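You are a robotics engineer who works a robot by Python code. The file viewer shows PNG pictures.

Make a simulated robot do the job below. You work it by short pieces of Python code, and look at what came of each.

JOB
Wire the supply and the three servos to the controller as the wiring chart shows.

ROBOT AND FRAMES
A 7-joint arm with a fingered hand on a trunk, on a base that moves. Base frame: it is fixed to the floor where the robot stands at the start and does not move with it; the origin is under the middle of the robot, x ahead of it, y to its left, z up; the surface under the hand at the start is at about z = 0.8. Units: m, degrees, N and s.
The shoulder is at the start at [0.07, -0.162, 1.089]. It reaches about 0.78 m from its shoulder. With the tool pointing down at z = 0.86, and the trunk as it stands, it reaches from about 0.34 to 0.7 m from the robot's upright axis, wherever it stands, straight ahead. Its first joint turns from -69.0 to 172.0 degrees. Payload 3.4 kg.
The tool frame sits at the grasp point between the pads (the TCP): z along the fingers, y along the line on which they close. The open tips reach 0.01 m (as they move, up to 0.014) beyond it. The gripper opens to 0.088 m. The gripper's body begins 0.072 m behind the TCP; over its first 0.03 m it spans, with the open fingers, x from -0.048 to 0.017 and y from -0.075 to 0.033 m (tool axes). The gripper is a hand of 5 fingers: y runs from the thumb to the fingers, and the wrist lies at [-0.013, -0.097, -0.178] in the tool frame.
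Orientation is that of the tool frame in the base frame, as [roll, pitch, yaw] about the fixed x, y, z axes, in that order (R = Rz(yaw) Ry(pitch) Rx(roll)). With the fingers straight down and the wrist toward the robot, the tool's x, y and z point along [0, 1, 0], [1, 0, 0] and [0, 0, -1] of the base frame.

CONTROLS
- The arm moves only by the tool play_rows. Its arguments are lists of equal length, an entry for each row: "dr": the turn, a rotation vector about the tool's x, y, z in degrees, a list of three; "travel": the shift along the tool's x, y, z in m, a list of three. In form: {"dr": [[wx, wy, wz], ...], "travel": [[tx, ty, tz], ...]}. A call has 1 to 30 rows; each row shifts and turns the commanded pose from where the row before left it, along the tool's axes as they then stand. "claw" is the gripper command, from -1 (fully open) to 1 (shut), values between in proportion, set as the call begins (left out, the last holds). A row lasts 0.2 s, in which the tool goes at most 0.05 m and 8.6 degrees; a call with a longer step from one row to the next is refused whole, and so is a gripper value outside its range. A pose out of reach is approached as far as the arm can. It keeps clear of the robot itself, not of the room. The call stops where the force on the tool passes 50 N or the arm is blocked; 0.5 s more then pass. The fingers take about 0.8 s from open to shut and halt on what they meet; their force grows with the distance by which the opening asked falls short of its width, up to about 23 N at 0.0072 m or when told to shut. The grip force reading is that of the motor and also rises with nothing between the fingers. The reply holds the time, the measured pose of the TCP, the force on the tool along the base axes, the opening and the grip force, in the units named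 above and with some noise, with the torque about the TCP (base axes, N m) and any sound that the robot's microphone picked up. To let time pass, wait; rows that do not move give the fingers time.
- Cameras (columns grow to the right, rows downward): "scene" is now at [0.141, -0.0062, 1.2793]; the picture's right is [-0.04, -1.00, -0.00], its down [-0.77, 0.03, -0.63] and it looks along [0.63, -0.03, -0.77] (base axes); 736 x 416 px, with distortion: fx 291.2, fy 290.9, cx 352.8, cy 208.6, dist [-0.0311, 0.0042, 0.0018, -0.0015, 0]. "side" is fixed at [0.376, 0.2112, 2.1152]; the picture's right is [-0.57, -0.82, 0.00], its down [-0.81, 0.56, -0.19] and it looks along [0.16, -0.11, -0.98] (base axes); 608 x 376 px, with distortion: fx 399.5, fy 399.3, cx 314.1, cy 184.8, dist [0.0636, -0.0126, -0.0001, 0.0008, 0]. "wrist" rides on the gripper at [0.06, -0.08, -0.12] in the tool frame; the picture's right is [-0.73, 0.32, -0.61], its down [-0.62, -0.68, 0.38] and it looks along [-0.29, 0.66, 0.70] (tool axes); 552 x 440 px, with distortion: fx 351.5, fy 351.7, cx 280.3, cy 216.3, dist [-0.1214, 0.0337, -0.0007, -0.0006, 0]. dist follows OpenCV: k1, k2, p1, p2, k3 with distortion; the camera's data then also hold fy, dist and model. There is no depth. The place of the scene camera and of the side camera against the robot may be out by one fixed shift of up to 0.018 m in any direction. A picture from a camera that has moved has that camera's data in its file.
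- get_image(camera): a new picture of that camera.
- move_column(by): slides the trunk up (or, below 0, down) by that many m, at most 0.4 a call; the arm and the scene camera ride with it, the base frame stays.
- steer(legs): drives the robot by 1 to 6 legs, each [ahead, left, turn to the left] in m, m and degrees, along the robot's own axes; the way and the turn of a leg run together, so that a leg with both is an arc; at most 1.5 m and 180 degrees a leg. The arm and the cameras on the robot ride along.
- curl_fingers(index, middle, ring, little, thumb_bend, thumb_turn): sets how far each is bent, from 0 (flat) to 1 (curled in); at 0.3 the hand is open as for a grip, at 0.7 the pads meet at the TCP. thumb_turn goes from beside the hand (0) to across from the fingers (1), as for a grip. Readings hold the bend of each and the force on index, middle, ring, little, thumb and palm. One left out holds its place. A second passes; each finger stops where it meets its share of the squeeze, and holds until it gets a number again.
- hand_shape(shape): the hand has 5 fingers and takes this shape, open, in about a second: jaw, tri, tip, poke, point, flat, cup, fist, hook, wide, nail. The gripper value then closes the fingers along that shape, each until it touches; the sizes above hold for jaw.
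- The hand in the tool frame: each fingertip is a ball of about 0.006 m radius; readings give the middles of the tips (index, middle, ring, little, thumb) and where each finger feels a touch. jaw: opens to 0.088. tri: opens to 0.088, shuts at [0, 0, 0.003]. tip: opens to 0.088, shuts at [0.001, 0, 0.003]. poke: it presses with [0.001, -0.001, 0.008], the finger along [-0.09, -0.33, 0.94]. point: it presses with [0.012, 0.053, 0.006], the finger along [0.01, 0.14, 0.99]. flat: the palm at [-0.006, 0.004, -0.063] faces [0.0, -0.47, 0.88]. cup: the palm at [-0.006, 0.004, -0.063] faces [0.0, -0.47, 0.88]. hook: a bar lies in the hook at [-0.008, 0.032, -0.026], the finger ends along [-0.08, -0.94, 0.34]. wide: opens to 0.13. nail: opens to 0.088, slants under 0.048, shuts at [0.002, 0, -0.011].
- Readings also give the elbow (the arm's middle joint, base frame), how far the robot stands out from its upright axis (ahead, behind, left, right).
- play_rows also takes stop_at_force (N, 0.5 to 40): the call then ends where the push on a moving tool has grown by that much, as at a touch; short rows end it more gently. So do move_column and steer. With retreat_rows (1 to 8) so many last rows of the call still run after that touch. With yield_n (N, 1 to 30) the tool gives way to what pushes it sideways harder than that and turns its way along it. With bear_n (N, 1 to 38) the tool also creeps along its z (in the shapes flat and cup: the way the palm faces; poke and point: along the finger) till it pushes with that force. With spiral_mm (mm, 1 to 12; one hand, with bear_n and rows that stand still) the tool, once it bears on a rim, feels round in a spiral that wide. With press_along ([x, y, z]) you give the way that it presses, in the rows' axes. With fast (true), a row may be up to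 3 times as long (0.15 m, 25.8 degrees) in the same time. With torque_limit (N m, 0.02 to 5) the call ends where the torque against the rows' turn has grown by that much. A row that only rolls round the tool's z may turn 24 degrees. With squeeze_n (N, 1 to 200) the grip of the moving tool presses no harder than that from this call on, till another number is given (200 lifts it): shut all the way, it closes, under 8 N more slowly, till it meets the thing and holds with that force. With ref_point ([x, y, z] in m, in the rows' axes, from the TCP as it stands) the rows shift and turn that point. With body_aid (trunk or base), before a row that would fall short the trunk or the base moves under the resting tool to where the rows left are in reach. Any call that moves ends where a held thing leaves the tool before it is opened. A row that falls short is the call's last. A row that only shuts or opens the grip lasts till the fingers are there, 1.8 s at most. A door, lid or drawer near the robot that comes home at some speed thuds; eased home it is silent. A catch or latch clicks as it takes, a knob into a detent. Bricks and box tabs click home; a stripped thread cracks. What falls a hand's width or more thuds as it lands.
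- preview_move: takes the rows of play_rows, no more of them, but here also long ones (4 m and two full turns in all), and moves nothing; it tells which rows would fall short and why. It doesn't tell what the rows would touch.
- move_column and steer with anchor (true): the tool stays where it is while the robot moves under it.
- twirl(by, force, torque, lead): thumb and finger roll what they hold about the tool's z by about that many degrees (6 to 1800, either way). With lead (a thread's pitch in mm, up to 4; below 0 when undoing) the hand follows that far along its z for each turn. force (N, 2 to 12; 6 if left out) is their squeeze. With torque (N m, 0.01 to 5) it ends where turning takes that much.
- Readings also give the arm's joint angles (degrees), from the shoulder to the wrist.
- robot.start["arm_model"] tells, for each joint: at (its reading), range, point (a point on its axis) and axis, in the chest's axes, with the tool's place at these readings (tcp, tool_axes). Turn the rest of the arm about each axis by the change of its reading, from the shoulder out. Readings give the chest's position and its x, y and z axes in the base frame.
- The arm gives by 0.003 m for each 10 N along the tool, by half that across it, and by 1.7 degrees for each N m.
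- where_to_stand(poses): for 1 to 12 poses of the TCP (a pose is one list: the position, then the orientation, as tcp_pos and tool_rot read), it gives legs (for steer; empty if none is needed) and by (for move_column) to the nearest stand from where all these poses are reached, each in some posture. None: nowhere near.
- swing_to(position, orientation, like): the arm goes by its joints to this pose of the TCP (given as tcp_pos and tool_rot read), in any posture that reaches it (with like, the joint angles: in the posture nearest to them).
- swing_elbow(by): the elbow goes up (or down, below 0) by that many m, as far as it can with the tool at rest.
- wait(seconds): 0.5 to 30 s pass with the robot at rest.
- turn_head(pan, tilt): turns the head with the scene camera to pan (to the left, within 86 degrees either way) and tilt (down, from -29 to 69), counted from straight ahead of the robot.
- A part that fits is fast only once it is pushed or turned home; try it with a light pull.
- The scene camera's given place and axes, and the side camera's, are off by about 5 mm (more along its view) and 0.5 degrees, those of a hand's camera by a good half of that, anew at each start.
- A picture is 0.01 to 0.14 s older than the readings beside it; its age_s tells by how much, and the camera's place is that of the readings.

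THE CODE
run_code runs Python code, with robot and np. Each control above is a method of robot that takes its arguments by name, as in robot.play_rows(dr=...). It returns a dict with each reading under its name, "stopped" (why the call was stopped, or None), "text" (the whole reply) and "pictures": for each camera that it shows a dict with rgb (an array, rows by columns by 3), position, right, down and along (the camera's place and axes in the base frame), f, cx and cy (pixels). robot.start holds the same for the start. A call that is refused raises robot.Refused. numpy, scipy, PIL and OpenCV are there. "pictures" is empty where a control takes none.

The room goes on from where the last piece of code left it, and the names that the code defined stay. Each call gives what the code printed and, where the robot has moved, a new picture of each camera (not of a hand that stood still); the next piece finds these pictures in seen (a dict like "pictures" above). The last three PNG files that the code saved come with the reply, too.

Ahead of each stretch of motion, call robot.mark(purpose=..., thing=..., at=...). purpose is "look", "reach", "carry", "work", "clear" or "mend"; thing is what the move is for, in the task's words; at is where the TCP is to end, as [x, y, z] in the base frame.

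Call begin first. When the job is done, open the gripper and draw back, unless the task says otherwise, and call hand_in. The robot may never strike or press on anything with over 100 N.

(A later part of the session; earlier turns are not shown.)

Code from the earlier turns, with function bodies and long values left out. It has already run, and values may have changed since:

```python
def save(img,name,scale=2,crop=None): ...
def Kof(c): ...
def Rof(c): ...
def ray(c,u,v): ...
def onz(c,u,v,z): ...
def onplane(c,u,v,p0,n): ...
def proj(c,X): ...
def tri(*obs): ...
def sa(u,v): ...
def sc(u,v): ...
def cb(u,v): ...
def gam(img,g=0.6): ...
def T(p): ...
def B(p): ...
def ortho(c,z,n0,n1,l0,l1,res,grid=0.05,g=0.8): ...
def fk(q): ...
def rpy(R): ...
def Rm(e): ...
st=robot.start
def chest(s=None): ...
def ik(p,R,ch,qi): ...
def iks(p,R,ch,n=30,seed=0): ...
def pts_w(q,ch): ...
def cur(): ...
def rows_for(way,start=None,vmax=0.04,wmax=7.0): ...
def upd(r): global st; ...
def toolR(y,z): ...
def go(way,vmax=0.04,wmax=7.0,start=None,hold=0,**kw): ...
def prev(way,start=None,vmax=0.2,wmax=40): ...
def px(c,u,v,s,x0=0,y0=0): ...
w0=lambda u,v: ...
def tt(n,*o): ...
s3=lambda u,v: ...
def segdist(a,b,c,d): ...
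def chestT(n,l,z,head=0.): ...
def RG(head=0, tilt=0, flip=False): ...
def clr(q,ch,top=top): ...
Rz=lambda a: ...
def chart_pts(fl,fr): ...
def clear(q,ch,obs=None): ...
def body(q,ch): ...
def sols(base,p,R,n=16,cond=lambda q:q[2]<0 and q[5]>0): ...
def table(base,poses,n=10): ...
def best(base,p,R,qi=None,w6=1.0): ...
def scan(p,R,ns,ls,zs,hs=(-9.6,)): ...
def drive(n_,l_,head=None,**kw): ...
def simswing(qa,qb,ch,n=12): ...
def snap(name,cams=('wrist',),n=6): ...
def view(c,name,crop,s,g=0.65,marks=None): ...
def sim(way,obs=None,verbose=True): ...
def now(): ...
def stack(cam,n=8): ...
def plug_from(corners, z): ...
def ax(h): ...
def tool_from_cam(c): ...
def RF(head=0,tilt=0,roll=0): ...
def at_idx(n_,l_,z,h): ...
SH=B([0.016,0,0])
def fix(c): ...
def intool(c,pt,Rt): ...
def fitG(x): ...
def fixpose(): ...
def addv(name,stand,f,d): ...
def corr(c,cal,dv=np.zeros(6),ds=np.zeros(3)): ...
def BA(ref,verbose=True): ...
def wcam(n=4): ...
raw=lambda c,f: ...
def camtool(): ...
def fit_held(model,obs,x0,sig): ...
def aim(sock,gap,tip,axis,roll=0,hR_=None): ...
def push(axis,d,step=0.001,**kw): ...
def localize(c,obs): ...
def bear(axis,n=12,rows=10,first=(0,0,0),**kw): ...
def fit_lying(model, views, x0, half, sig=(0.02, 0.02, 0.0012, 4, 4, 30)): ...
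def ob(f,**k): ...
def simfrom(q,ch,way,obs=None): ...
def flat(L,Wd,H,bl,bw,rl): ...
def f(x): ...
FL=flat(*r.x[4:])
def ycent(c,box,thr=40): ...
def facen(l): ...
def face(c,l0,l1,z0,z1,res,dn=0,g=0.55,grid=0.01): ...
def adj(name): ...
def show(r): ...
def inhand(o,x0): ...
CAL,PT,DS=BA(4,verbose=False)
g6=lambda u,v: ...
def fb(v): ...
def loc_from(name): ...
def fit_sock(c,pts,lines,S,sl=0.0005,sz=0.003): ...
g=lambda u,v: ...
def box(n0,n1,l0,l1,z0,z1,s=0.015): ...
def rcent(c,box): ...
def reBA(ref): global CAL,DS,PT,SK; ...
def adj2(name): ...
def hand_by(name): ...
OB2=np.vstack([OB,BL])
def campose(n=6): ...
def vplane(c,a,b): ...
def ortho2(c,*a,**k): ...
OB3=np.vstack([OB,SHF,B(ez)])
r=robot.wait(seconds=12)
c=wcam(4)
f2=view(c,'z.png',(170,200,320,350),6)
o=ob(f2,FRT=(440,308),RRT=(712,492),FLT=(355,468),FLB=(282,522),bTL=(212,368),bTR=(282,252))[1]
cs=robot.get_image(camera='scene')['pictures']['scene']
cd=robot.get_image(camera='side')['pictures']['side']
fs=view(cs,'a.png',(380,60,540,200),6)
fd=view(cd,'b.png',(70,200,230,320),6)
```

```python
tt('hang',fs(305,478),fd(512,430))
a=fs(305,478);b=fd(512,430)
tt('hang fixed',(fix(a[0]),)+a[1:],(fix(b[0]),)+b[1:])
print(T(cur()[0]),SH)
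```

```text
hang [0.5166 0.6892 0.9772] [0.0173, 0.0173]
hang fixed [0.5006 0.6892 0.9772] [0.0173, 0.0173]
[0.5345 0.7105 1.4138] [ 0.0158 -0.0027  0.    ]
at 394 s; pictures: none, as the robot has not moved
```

```python
w1=[(B([0.60,0.58,1.45]),RF(55,32,-25),0.02),(B([0.60,0.44,1.45]),RF(55,32,-25),0.02),(B([0.56,0.34,1.44]),RF(55,28,-20),0.02),(B([0.51,0.29,1.42]),RF(55,25,-15),0.012)]
q1=sim(w1,OB3)
for bl in (0.12,0.17,0.2):
    print('base l',bl)
    ch=chestT(0.16,bl,1.389,1.2)
    z0=1.27
    w2=[(B([0.55,-0.45,1.32]),RF(60,15,-5)),(B([0.53,-0.45,z0]),RF(60,15,-5)),(B([0.53,-0.435,z0]),RF(62,14,-4)),(B([0.53,-0.343,z0-0.012]),RF(64,10)),(B([0.53,-0.273,z0-0.04]),RF(58,7,5)),(B([0.53,-0.21,z0-0.105]),RF(48,8,15)),(B([0.52,-0.15,1.05]),RF(32,5,10)),(B([0.515,-0.1,0.93]),RF(14,5,4)),(B([0.515,-0.081,0.85]),RF(1,6,0)),(B([0.53,-0.081,0.838]),RF(1,6,0))]
    simfrom(q1,ch,w2,OB2)
```

```text
sim [0.6  0.58 1.45] [ 157.   74. -136.  103. -125.   66.  -86.] [0.2  0.49 1.47] ('cam', 0.245, 'wall', 0.993)
  sim [0.6  0.44 1.45] [ 160.   82. -135.   80. -115.   54. -117.] [0.19 0.48 1.43] ('up', 0.305, 'wall', 0.933)
  sim [0.56 0.34 1.44] [ 161.   82. -132.   55.  -96.   56. -152.] [0.19 0.48 1.44] ('up', 0.305, 'wall', 0.833)
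  sim [0.51 0.29 1.42] [ 163.   81. -130.   41.  -90.   64. -171.] [0.18 0.48 1.44] ('up', 0.305, 'wall', 0.782)
  worst ('cam', 0.145) wall 0.782
base l 0.12
   [ 0.55 -0.45  1.32] [ 124.  113.  -85.   85. -102.   81. -166.] [ 0.23 -0.33  1.34] ('up', 0.237) wall 0.001 
   [ 0.53 -0.45  1.27] [ 125.  121.  -91.   90. -102.   75. -168.] [ 0.2  -0.32  1.31] ('up', 0.225) wall 0.045 
   [ 0.53  -0.435  1.27 ] [ 125.  121.  -91.   93. -101.   77. -168.] [ 0.2  -0.32  1.31] ('up', 0.226) wall 0.061 
   [ 0.53  -0.343  1.258] [ 122.  123.  -94.  114. -106.   81. -151.] [ 0.19 -0.32  1.31] ('up', 0.227) wall 0.092 
   [ 0.53  -0.273  1.23 ] [ 111.  119.  -96.  129. -112.   81. -126.] [ 0.2  -0.32  1.34] ('thumb', 0.225) wall 0.173 
   [ 0.53  -0.21   1.165] [ 108.  111. -111.  134. -117.   79. -101.] [ 0.24 -0.33  1.35] ('thumb', 0.183) wall 0.169 
   [ 0.52 -0.15  1.05] [  94.   85. -136.  137. -147.   78.  -42.] [ 0.36 -0.32  1.37] ('hand', 0.123) wall 0.168 
   [ 0.515 -0.1    0.93 ] [  72.   49. -138.  118. -144.   81.    5.] [ 0.5 -0.2  1.3] ('fore2', 0.07) wall 0.206 
   [ 0.515 -0.081  0.85 ] [  58.   35. -131.   95. -135.   79.   13.] [ 0.5  -0.14  1.24] ('fore2', 0.065) wall 0.328 
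   [ 0.53  -0.081  0.838] [  58.   34. -130.   89. -134.   76.   10.] [ 0.5  -0.13  1.23] ('fore2', 0.093) wall 0.366 
base l 0.17
   [ 0.55 -0.45  1.32] [  97.  111.  -73.   72.  -90.   68. -172.] [ 0.23 -0.28  1.39] ('up', 0.28) wall 0.041 ERR 1.07
   [ 0.53 -0.45  1.27] [ 102.  117.  -85.   78.  -90.   62. -172.] [ 0.2  -0.28  1.37] ('up', 0.275) wall 0.051 ERR 1.30
   [ 0.53  -0.435  1.27 ] [ 102.  118.  -84.   81.  -90.   63. -172.] [ 0.2  -0.28  1.37] ('up', 0.277) wall 0.066 ERR 1.19
   [ 0.53  -0.343  1.258] [  99.  121.  -85.  102.  -95.   66. -159.] [ 0.18 -0.27  1.37] ('thumb', 0.248) wall 0.092 
   [ 0.53  -0.273  1.23 ] [  96.  120.  -88.  119. -106.   70. -135.] [ 0.18 -0.27  1.38] ('thumb', 0.225) wall 0.189 
   [ 0.53  -0.21   1.165] [  94.  114.  -99.  125. -112.   70. -110.] [ 0.22 -0.28  1.38] ('thumb', 0.183) wall 0.219 
   [ 0.52 -0.15  1.05] [  87.   95. -126.  132. -146.   71.  -55.] [ 0.31 -0.28  1.37] ('hand', 0.123) wall 0.216 
   [ 0.515 -0.1    0.93 ] [  65.   62. -127.  117. -151.   80.   -7.] [ 0.45 -0.2   1.3 ] ('fore2', 0.07) wall 0.232 
   [ 0.515 -0.081  0.85 ] [  52.   46. -122.   95. -143.   79.    5.] [ 0.47 -0.14  1.24] ('fore2', 0.065) wall 0.326 
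   [ 0.53  -0.081  0.838] [  52.   44. -121.   90. -142.   76.    3.] [ 0.47 -0.13  1.23] ('fore2', 0.088) wall 0.368 
base l 0.2
   [ 0.55 -0.45  1.32] [  92.  110.  -71.   68.  -90.   65. -172.] [ 0.23 -0.25  1.4 ] ('up', 0.284) wall 0.059 ERR 2.58
   [ 0.53 -0.45  1.27] [  99.  115.  -83.   73.  -90.   59. -172.] [ 0.21 -0.25  1.38] ('up', 0.281) wall 0.059 ERR 2.72
   [ 0.53  -0.435  1.27 ] [  98.  116.  -83.   76.  -90.   61. -172.] [ 0.21 -0.25  1.38] ('thumb', 0.279) wall 0.074 ERR 2.60
   [ 0.53  -0.343  1.258] [ 100.  120.  -85.   94.  -92.   66. -166.] [ 0.19 -0.25  1.37] ('thumb', 0.248) wall 0.099 ERR 1.34
   [ 0.53  -0.273  1.23 ] [  97.  120.  -88.  112. -104.   69. -141.] [ 0.18 -0.24  1.37] ('thumb', 0.225) wall 0.189 
   [ 0.53  -0.21   1.165] [  94.  115.  -99.  120. -110.   68. -118.] [ 0.21 -0.25  1.38] ('thumb', 0.183) wall 0.241 
   [ 0.52 -0.15  1.05] [  91.  100. -128.  128. -145.   67.  -63.] [ 0.28 -0.25  1.37] ('hand', 0.123) wall 0.246 
   [ 0.515 -0.1    0.93 ] [  68.   65. -133.  115. -152.   74.   -9.] [ 0.44 -0.19  1.32] ('fore2', 0.07) wall 0.254 
   [ 0.515 -0.081  0.85 ] [  55.   48. -127.   95. -144.   74.    5.] [ 0.47 -0.12  1.25] ('fore2', 0.065) wall 0.344 
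   [ 0.53  -0.081  0.838] [  54.   46. -126.   89. -142.   71.    3.] [ 0.47 -0.11  1.24] ('fore2', 0.087) wall 0.386
at 394 s; pictures: none, as the robot has not moved
```

```python
w1=[(B([0.55,0.69,1.425]),RF(55,30,-21),0.008),(B([0.60,0.57,1.46]),RF(55,32,-25),0.018),(B([0.595,0.44,1.465]),RF(55,32,-25),0.018),(B([0.575,0.39,1.465]),RF(55,30,-22),0.012),(B([0.565,0.37,1.465]),RF(55,29,-21),0.006)]
q1=sim(w1,OB3);pv=prev([w[:2] for w in w1])
if pv['text'].startswith('every row'):
    robot.mark(purpose='carry',thing='green lead',at=B([0.565,0.37,1.465]).tolist())
    r=go(w1)
    view(stack('side',4),'s.png',(100,130,400,376),3.5)
```

```text
sim [0.55  0.69  1.425] [ 156.   67. -134.  122. -123.   78.  -67.] [0.22 0.51 1.5 ] ('cam', 0.139, 'wall', 1.012)
  sim [0.6  0.57 1.46] [ 158.   74. -136.  100. -124.   65.  -89.] [0.2  0.49 1.47] ('cam', 0.255, 'wall', 0.993)
  sim [0.595 0.44  1.465] [ 161.   81. -134.   79. -114.   56. -119.] [0.19 0.48 1.44] ('up', 0.305, 'wall', 0.933)
  sim [0.575 0.39  1.465] [ 163.   81. -133.   67. -104.   58. -136.] [0.19 0.48 1.44] ('up', 0.305, 'wall', 0.882)
  sim [0.565 0.37  1.465] [ 163.   81. -132.   62. -101.   59. -143.] [0.19 0.48 1.44] ('up', 0.305, 'wall', 0.862)
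  worst ('cam', 0.139) wall 0.862
every row is in reach
fingertips at the last pose, as now bent (base frame): [[0.63, 0.268, 1.465], [0.622, 0.259, 1.459], [0.572, 0.258, 1.495], [0.564, 0.251, 1.493], [0.613, 0.282, 1.455]]
t 403.8 stop None | tcpT [0.5656 0.3695 1.4599] rot [159.1, -29.0, 45.1] F [ 0.1  0.2 -0.7] w 0.0102 ff [6.9, 5.5, 0.0, 0.0, 12.5, 0.1] q [148.2, 82.0, -111.6, 62.7, -106.1, 62.9, -142.9] elbT [0.195 0.481 1.424]
at 406 s; pictures: scene, wrist, side, s.png
```

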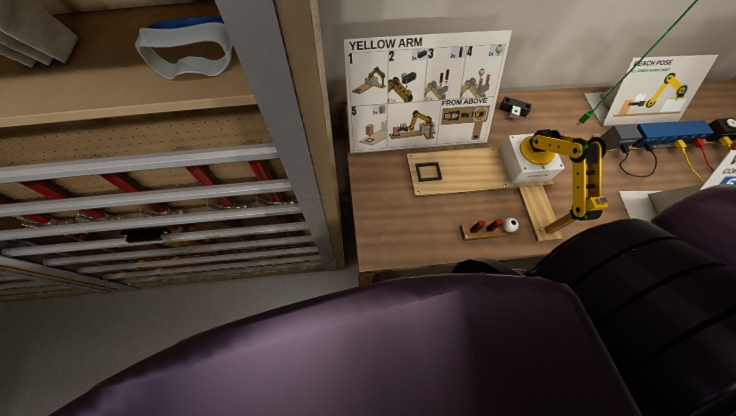

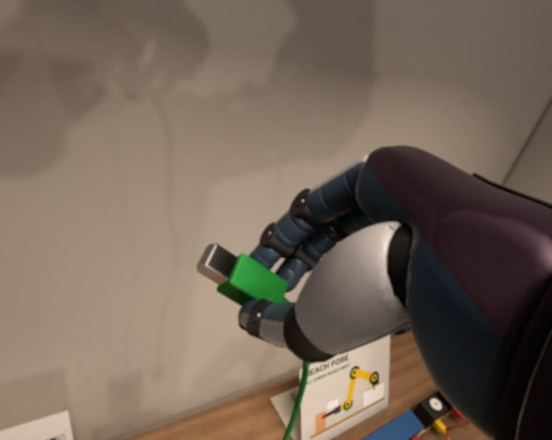

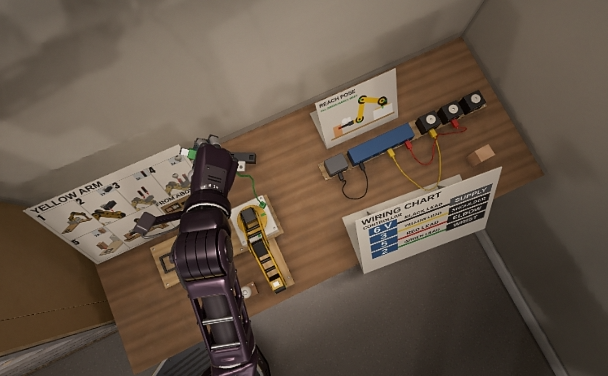

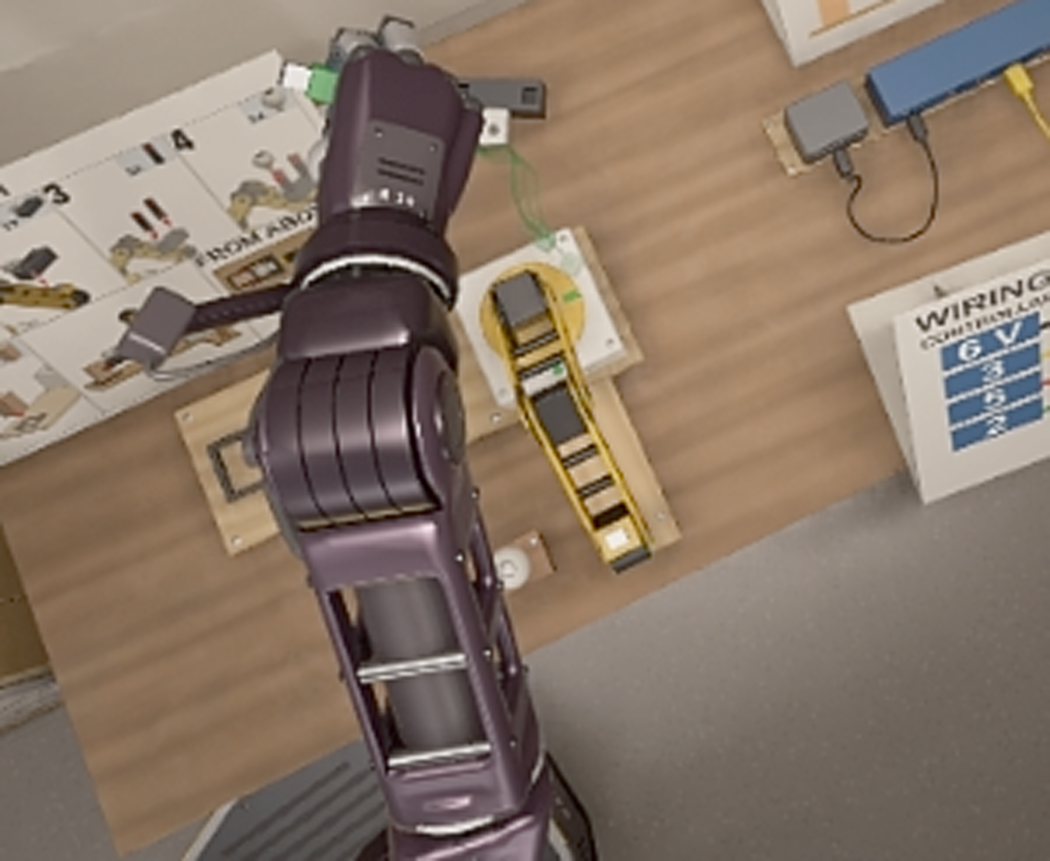

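```python
now()
robot.mark(purpose='carry',thing='green lead',at=B([0.575,-0.417,1.46]).tolist())
r=drive(0.0,0.13);now()
view(stack('side',4),'s.png',(300,20,608,300),3.5)
```

```text
now ('fore', 0.468, 'wall', 0.864)
t 411.3 stop None | tcpT [ 0.5547 -0.4372  1.4616] rot [159.1, -29.0, 43.8] F [ 0.6  1.  -1. ] w 0.0103 ff [6.8, 5.9, 0.0, 0.0, 12.9, 0.0] q [148.3, 82.1, -111.6, 63.0, -106.1, 63.0, -142.7] elbT [ 0.186 -0.32   1.426]
base [-0.0053  0.1219  0.    ] -0.4
  now ('up', 0.333, 'wall', 0.057)
at 414 s; pictures: scene, wrist, side, s.png
```

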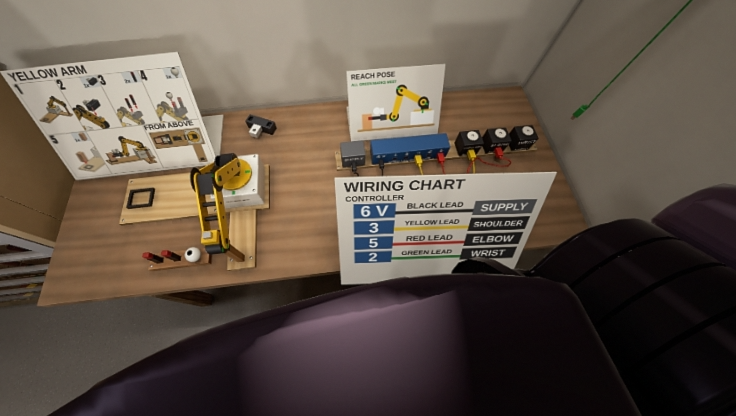

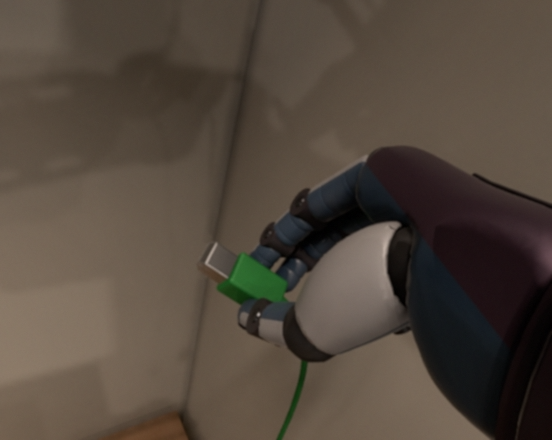

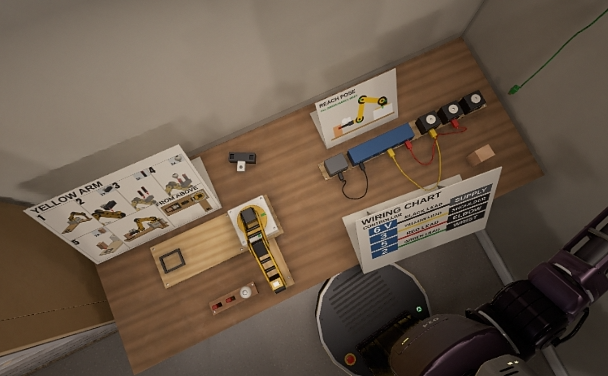

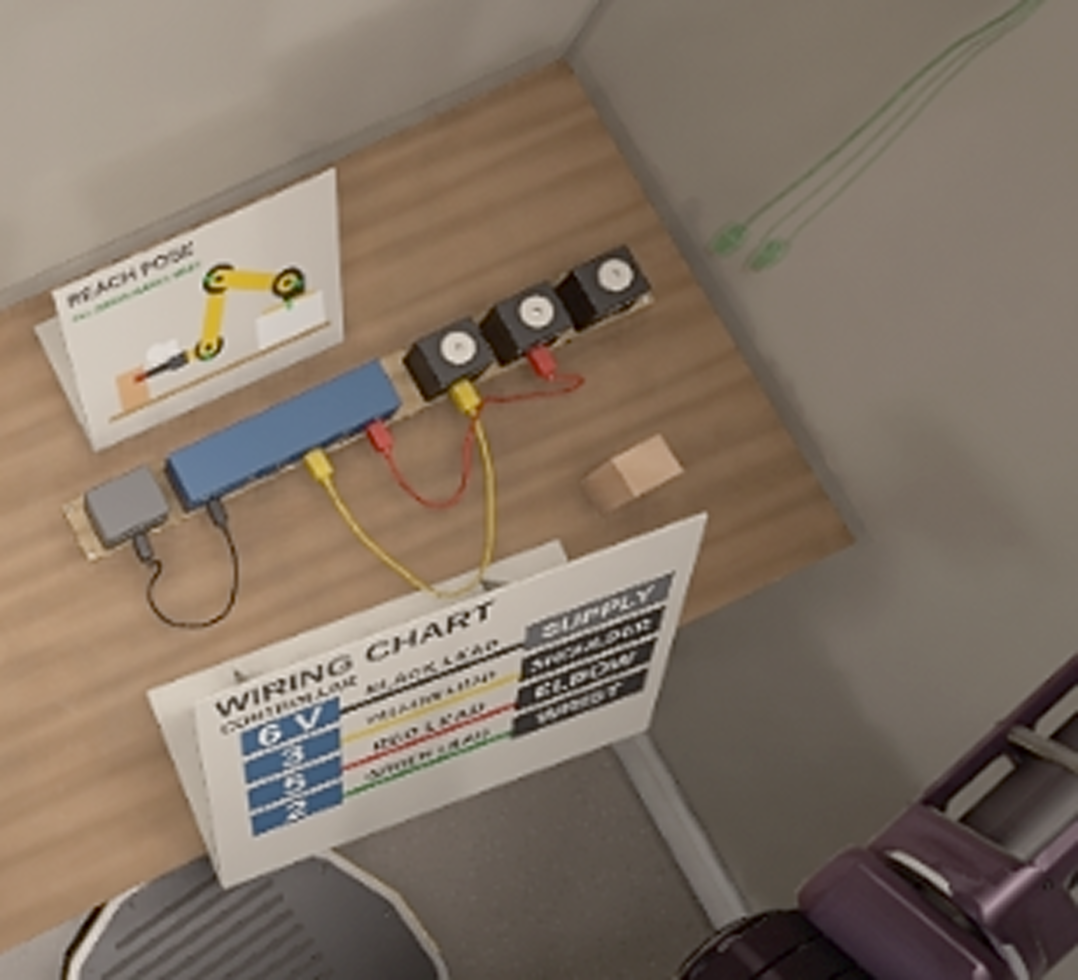

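```python
q=np.array(st['joint angles']);p,R=cur()
for n_ in (0.03,0.06,0.09,0.12,0.15,0.16):
    ch=chestT(n_+0.003,0.12,st['chest position'][2],-0.4)
    q,e=ik(p,R,ch,q);print(n_,q.round(0),round(e,2),clear(q,ch,OB2),T(pts_w(q,ch)[3]).round(2))
print([ (j['range']) for j in robot.start['arm_model']['joints']] if 'joints' in robot.start['arm_model'] else robot.start['arm_model'])
z0=1.265
w2=[(B([0.54,-0.44,1.32]),RF(60,15,-5)),(B([0.535,-0.44,z0]),RF(60,15,-5)),(B([0.535,-0.425,z0]),RF(62,14,-4)),(B([0.53,-0.333,z0-0.012]),RF(64,10)),(B([0.53,-0.263,z0-0.04]),RF(58,7,5)),(B([0.53,-0.20,z0-0.105]),RF(48,8,15)),(B([0.52,-0.15,1.05]),RF(32,5,10)),(B([0.515,-0.1,0.93]),RF(14,5,4)),(B([0.515,-0.081,0.85]),RF(1,6,0)),(B([0.53,-0.081,0.838]),RF(1,6,0))]
simfrom(q,ch,w2,OB2)
```

```text
0.03 [ 153.   88. -108.   70. -110.   70. -143.] 0.0 ('up', 0.306, 'wall', 0.056) [ 0.2  -0.33  1.4 ]
0.06 [ 156.   92. -104.   76. -113.   76. -144.] 0.0 ('up', 0.283, 'wall', 0.056) [ 0.22 -0.33  1.38]
0.09 [ 150.   96.  -94.   81. -114.   81. -145.] 0.0 ('up', 0.264, 'wall', 0.056) [ 0.24 -0.33  1.37]
0.12 [ 122.  100.  -67.   85. -110.   81. -144.] 0.0 ('up', 0.262, 'wall', 0.056) [ 0.24 -0.34  1.37]
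0.15 [ 112.  105.  -57.   88. -106.   81. -144.] 0.0 ('up', 0.259, 'wall', 0.056) [ 0.24 -0.34  1.36]
0.16 [ 110.  107.  -56.   89. -104.   81. -144.] 0.0 ('up', 0.258, 'wall', 0.056) [ 0.24 -0.34  1.36]
{'at': [121.48, 51.91, -96.17, 105.45, 83.83, -80.84, 54.2], 'range': [[-66.0, 170.0], [-23.0, 147.0], [-147.0, 147.0], [2.0, 144.0], [-164.0, 164.0], [-81.0, 81.0], [-172.0, 172.0]], 'point': [[0.0692, -0.0931, 0.0002], [0.0692, -0.1597, 0.0003], [0.118, -0.2326, 0.0304], [0.2523, -0.3852, 0.1094], [0.3188, -0.3352, 0.139], [0.4177, -0.193, 0.1778], [0.4508, -0.1931, 0.1339]], 'axis': [[0.0, -1.0, 0.0018], [0.5228, -0.0015, -0.8524], [0.5258, -0.7865, 0.3239], [-0.4477, 0.0679, 0.8916], [0.557, 0.8012, 0.2186], [0.6473, -0.5838, 0.4901], [0.6023, -0.0022, -0.7982]], 'slides': [False, False, False, False, False, False, False], 'tcp': [0.5147, -0.1808, 0.0], 'tool_axes': [[0.0002, 1.0, -0.0027], [1.0, -0.0002, 0.0006], [0.0006, -0.0027, -1.0]]}
   [ 0.54 -0.44  1.32] [ 107.  114.  -75.   89.  -95.   77. -162.] [ 0.21 -0.33  1.35] ('up', 0.256) wall 0.054 
   [ 0.535 -0.44   1.265] [ 109.  119.  -86.   92.  -95.   67. -163.] [ 0.19 -0.33  1.33] ('up', 0.252) wall 0.055 
   [ 0.535 -0.425  1.265] [ 108.  119.  -85.   95.  -95.   69. -163.] [ 0.19 -0.33  1.34] ('up', 0.253) wall 0.071 
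   [ 0.53  -0.333  1.253] [ 105.  120.  -86.  117. -101.   73. -145.] [ 0.18 -0.32  1.34] ('thumb', 0.243) wall 0.102 
   [ 0.53  -0.263  1.225] [ 102.  116.  -89.  131. -109.   79. -122.] [ 0.2  -0.33  1.35] ('thumb', 0.221) wall 0.169 
   [ 0.53 -0.2   1.16] [  98.  107. -101.  135. -115.   78.  -96.] [ 0.24 -0.34  1.36] ('thumb', 0.18) wall 0.164 
   [ 0.52 -0.15  1.05] [  93.   85. -129.  139. -144.   81.  -45.] [ 0.35 -0.32  1.36] ('hand', 0.123) wall 0.163 
   [ 0.515 -0.1    0.93 ] [  78.   46. -143.  121. -142.   81.    7.] [ 0.5 -0.2  1.3] ('fore2', 0.07) wall 0.202 
   [ 0.515 -0.081  0.85 ] [  63.   34. -135.   99. -133.   79.   15.] [ 0.51 -0.14  1.23] ('fore2', 0.065) wall 0.329 
   [ 0.53  -0.081  0.838] [  62.   32. -135.   94. -132.   77.   12.] [ 0.51 -0.14  1.23] ('fore2', 0.094) wall 0.364
at 414 s; pictures: none, as the robot has not moved
```

```python
w0=[(B([0.54,-0.435,1.335]),RF(58,15,-5),0.012)]
q=sim(w0,OB2);pv=prev([w[:2] for w in w0])
p,R=w0[0][:2]
for n_ in (0.03,0.06,0.09,0.12,0.15,0.16):
    ch=chestT(n_+0.003,0.12,st['chest position'][2],-0.4)
    q,e=ik(p,R,ch,q);print(n_,q.round(0),round(e,2),clear(q,ch,OB2),T(pts_w(q,ch)[3]).round(2))
_=simfrom(q,ch,w2[1:],OB2)
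```

```text
sim [ 0.54  -0.435  1.335] [ 139.   83. -118.   59.  -95.   66. -160.] [ 0.19 -0.32  1.41] ('up', 0.318, 'wall', 0.06)
  worst ('up', 0.318) wall 0.056
every row is in reach
fingertips at the last pose, as now bent (base frame): [[0.471, -0.524, 1.334], [0.461, -0.535, 1.33], [0.429, -0.542, 1.381], [0.422, -0.55, 1.382], [0.449, -0.513, 1.331]]
0.03 [ 143.   91. -113.   68. -102.   73. -159.] 0.0 ('up', 0.291, 'wall', 0.06) [ 0.2  -0.33  1.38]
0.06 [ 145.   97. -109.   75. -106.   79. -159.] 0.0 ('up', 0.266, 'wall', 0.06) [ 0.21 -0.33  1.36]
0.09 [ 130.  101.  -92.   80. -106.   81. -159.] 0.0 ('up', 0.257, 'wall', 0.06) [ 0.21 -0.33  1.35]
0.12 [ 118.  106.  -81.   85. -102.   81. -158.] 0.0 ('up', 0.255, 'wall', 0.06) [ 0.21 -0.34  1.35]
0.15 [ 112.  111.  -75.   89.  -99.   81. -159.] 0.0 ('up', 0.252, 'wall', 0.06) [ 0.22 -0.33  1.35]
0.16 [ 110.  112.  -73.   90.  -98.   81. -159.] 0.0 ('up', 0.251, 'wall', 0.06) [ 0.22 -0.33  1.35]
   [ 0.535 -0.44   1.265] [ 112.  118.  -87.   92.  -96.   69. -163.] [ 0.19 -0.33  1.33] ('up', 0.244) wall 0.055 
   [ 0.535 -0.425  1.265] [ 112.  119.  -86.   95.  -96.   70. -163.] [ 0.19 -0.33  1.33] ('up', 0.245) wall 0.071 
   [ 0.53  -0.333  1.253] [ 109.  120.  -87.  117. -102.   75. -146.] [ 0.18 -0.32  1.33] ('thumb', 0.243) wall 0.102 
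   [ 0.53  -0.263  1.225] [ 106.  116.  -91.  131. -110.   81. -122.] [ 0.2  -0.33  1.34] ('thumb', 0.221) wall 0.17 
   [ 0.53 -0.2   1.16] [ 102.  107. -104.  135. -115.   80.  -97.] [ 0.24 -0.34  1.35] ('thumb', 0.18) wall 0.164 
   [ 0.52 -0.15  1.05] [  93.   85. -129.  139. -144.   81.  -45.] [ 0.35 -0.32  1.36] ('hand', 0.123) wall 0.164 
   [ 0.515 -0.1    0.93 ] [  78.   46. -143.  121. -142.   81.    7.] [ 0.5 -0.2  1.3] ('fore2', 0.07) wall 0.202 
   [ 0.515 -0.081  0.85 ] [  63.   34. -135.   99. -133.   79.   15.] [ 0.51 -0.14  1.23] ('fore2', 0.065) wall 0.329 
   [ 0.53  -0.081  0.838] [  62.   32. -135.   94. -132.   77.   12.] [ 0.51 -0.14  1.23] ('fore2', 0.094) wall 0.364
at 415 s; pictures: scene, wrist, side
```

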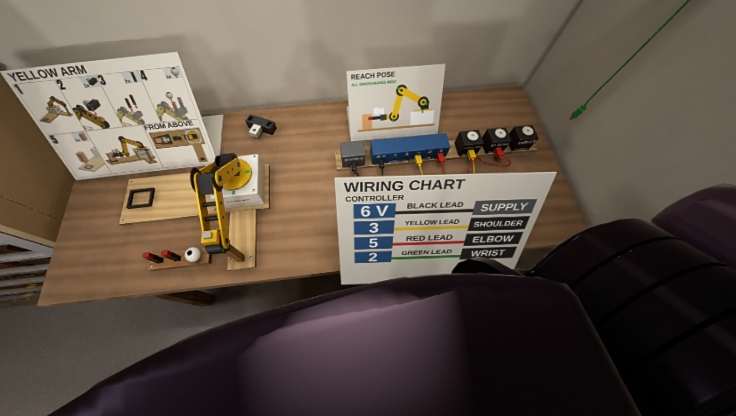

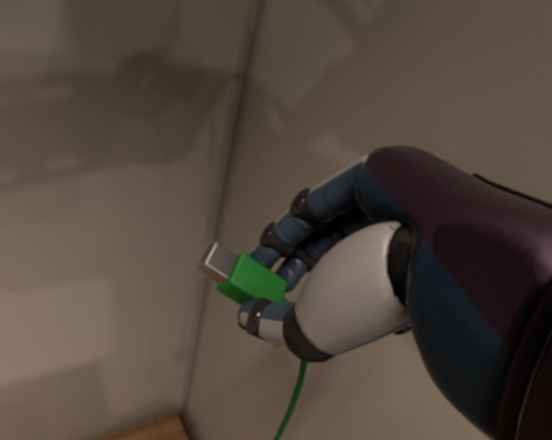

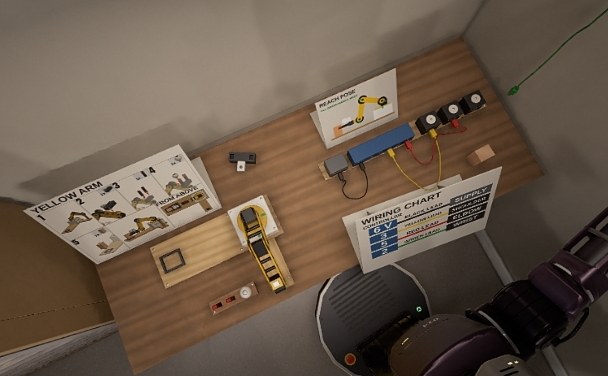

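```python
w0=[(B([0.54,-0.435,1.31]),RF(58,15,0),0.012)]
robot.mark(purpose='carry',thing='green lead',at=w0[0][0].tolist())
r=go(w0);now()
r=drive(0.16,0.12,anchor=True);now();print(r['text'][:300])
cs=stack('scene',3);cd=stack('side',3)
fs=view(cs,'a.png',(440,100,640,280),5);fd=view(cd,'b.png',(420,70,570,200),6)
```

```text
t 417.7 stop None | tcpT [ 0.5386 -0.4379  1.3098] rot [179.8, -15.0, 48.4] F [ 0.1 -0.1 -0.6] w 0.0103 ff [6.8, 5.9, 0.0, 0.0, 12.8, 0.1] q [131.3, 81.4, -115.3, 53.5, -89.7, 66.7, -164.2] elbT [ 0.199 -0.317  1.412]
  now ('up', 0.315, 'wall', 0.057)
t 422.4 stop None | tcpT [ 0.5386 -0.4399  1.3091] rot [179.9, -15.0, 48.3] F [0.6 0.2 0.5] w 0.0122 ff [7.5, 6.0, 0.1, 0.0, 13.5, 0.1] q [108.7, 111.6, -75.7, 88.5, -96.3, 81.8, -159.8] elbT [ 0.216 -0.338  1.35 ]
base [0.1576 0.1187 0.    ] -0.9
  now ('up', 0.25, 'wall', 0.054)
clock: 422.4
tcp_pos: [0.4573, -0.5239, 1.3091]
tool_rot: [179.9, -15.0, 48.3]
wrist_force: [0.6, 0.1, 0.5]
wrist_torque: [-0.01, -0.01, -0.01]
width: 0.0122
finger_force: 13.7
shape: tri
bend: [0.68, 0.67, 1.0, 1.0, 0.63, 1.0]
finger forces: [7.5, 6.0, 0.1, 0.0, 13.5, 0.1]
fingertips: [[0.0075, 0.0
at 423 s; pictures: scene, wrist, side, a.png, b.png
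```

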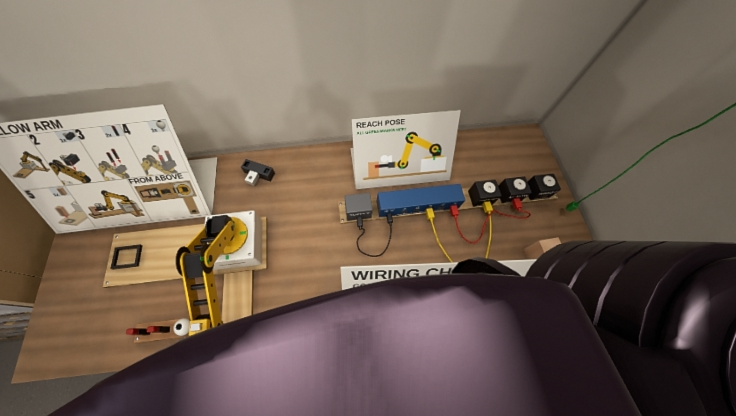

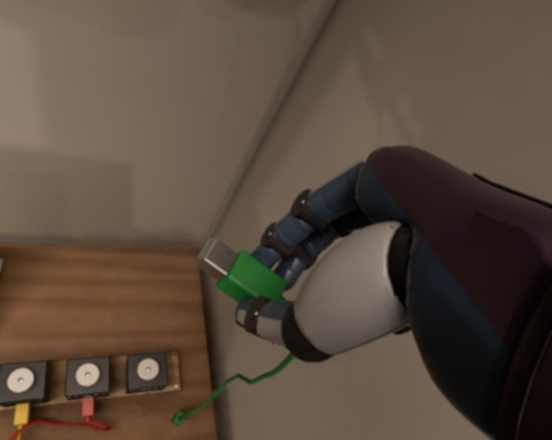

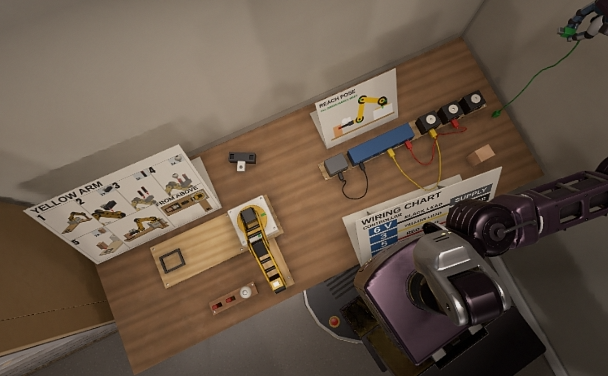

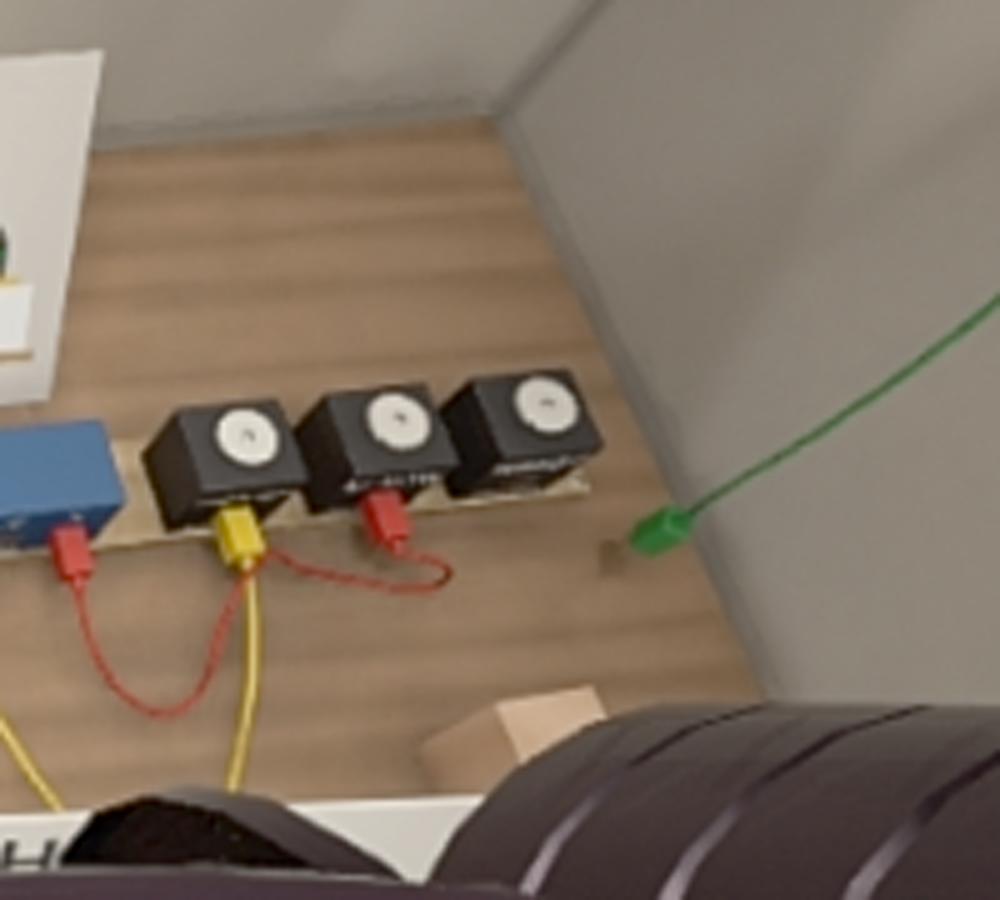

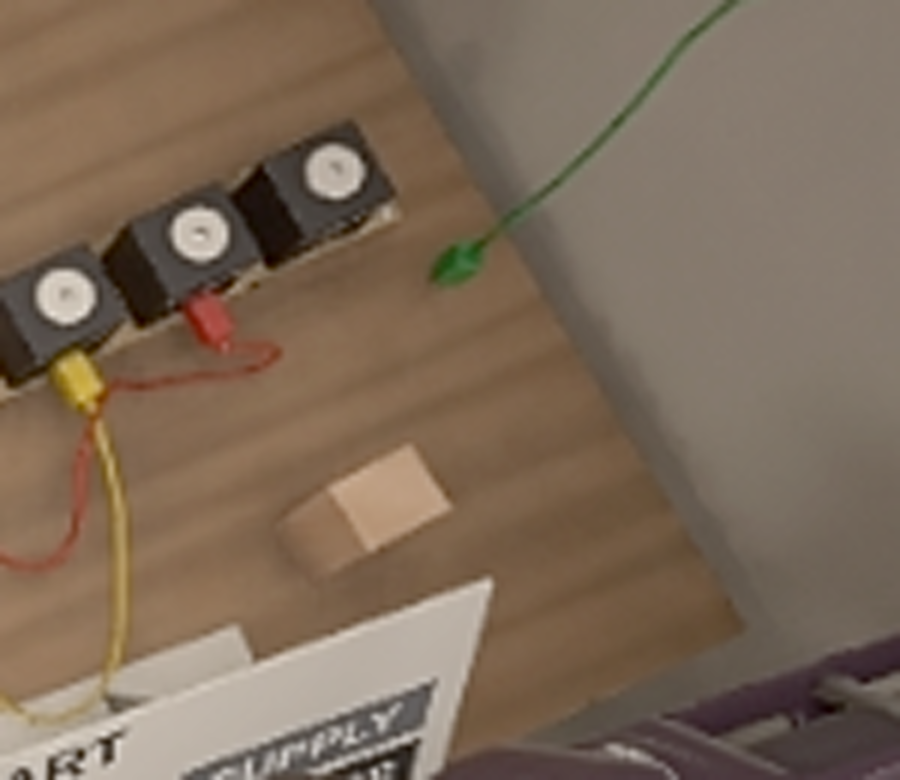

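```python
def fx(a): return (fix(a[0]),)+a[1:]
tt('body',fx(fs(662,530)),fx(fd(458,263)))
tt('tip',fx(fs(625,548)),fx(fd(430,283)))
tt('horn3',fx(fs(547,403)),fx(fd(335,169)));tt('horn2',fx(fs(398,420)),fx(fd(199,235)))
print(T(PT['h3']),T(PT['h2']))
cw=wcam(4); f2=view(cw,'z.png',(170,200,320,350),6); f3=view(cw,'y.png',(0,330,220,440),5)
```

```text
body [ 0.4999 -0.4481  0.9014] [0.0013, 0.0013]
tip [ 0.4987 -0.4396  0.8846] [0.0016, 0.0016]
horn3 [ 0.5729 -0.4151  0.904 ] [0.0014, 0.0014]
horn2 [ 0.5706 -0.3337  0.9047] [0.002, 0.002]
[ 0.5848 -0.433   0.8746] [ 0.5837 -0.3516  0.8745]
at 423 s; pictures: z.png, y.png
```

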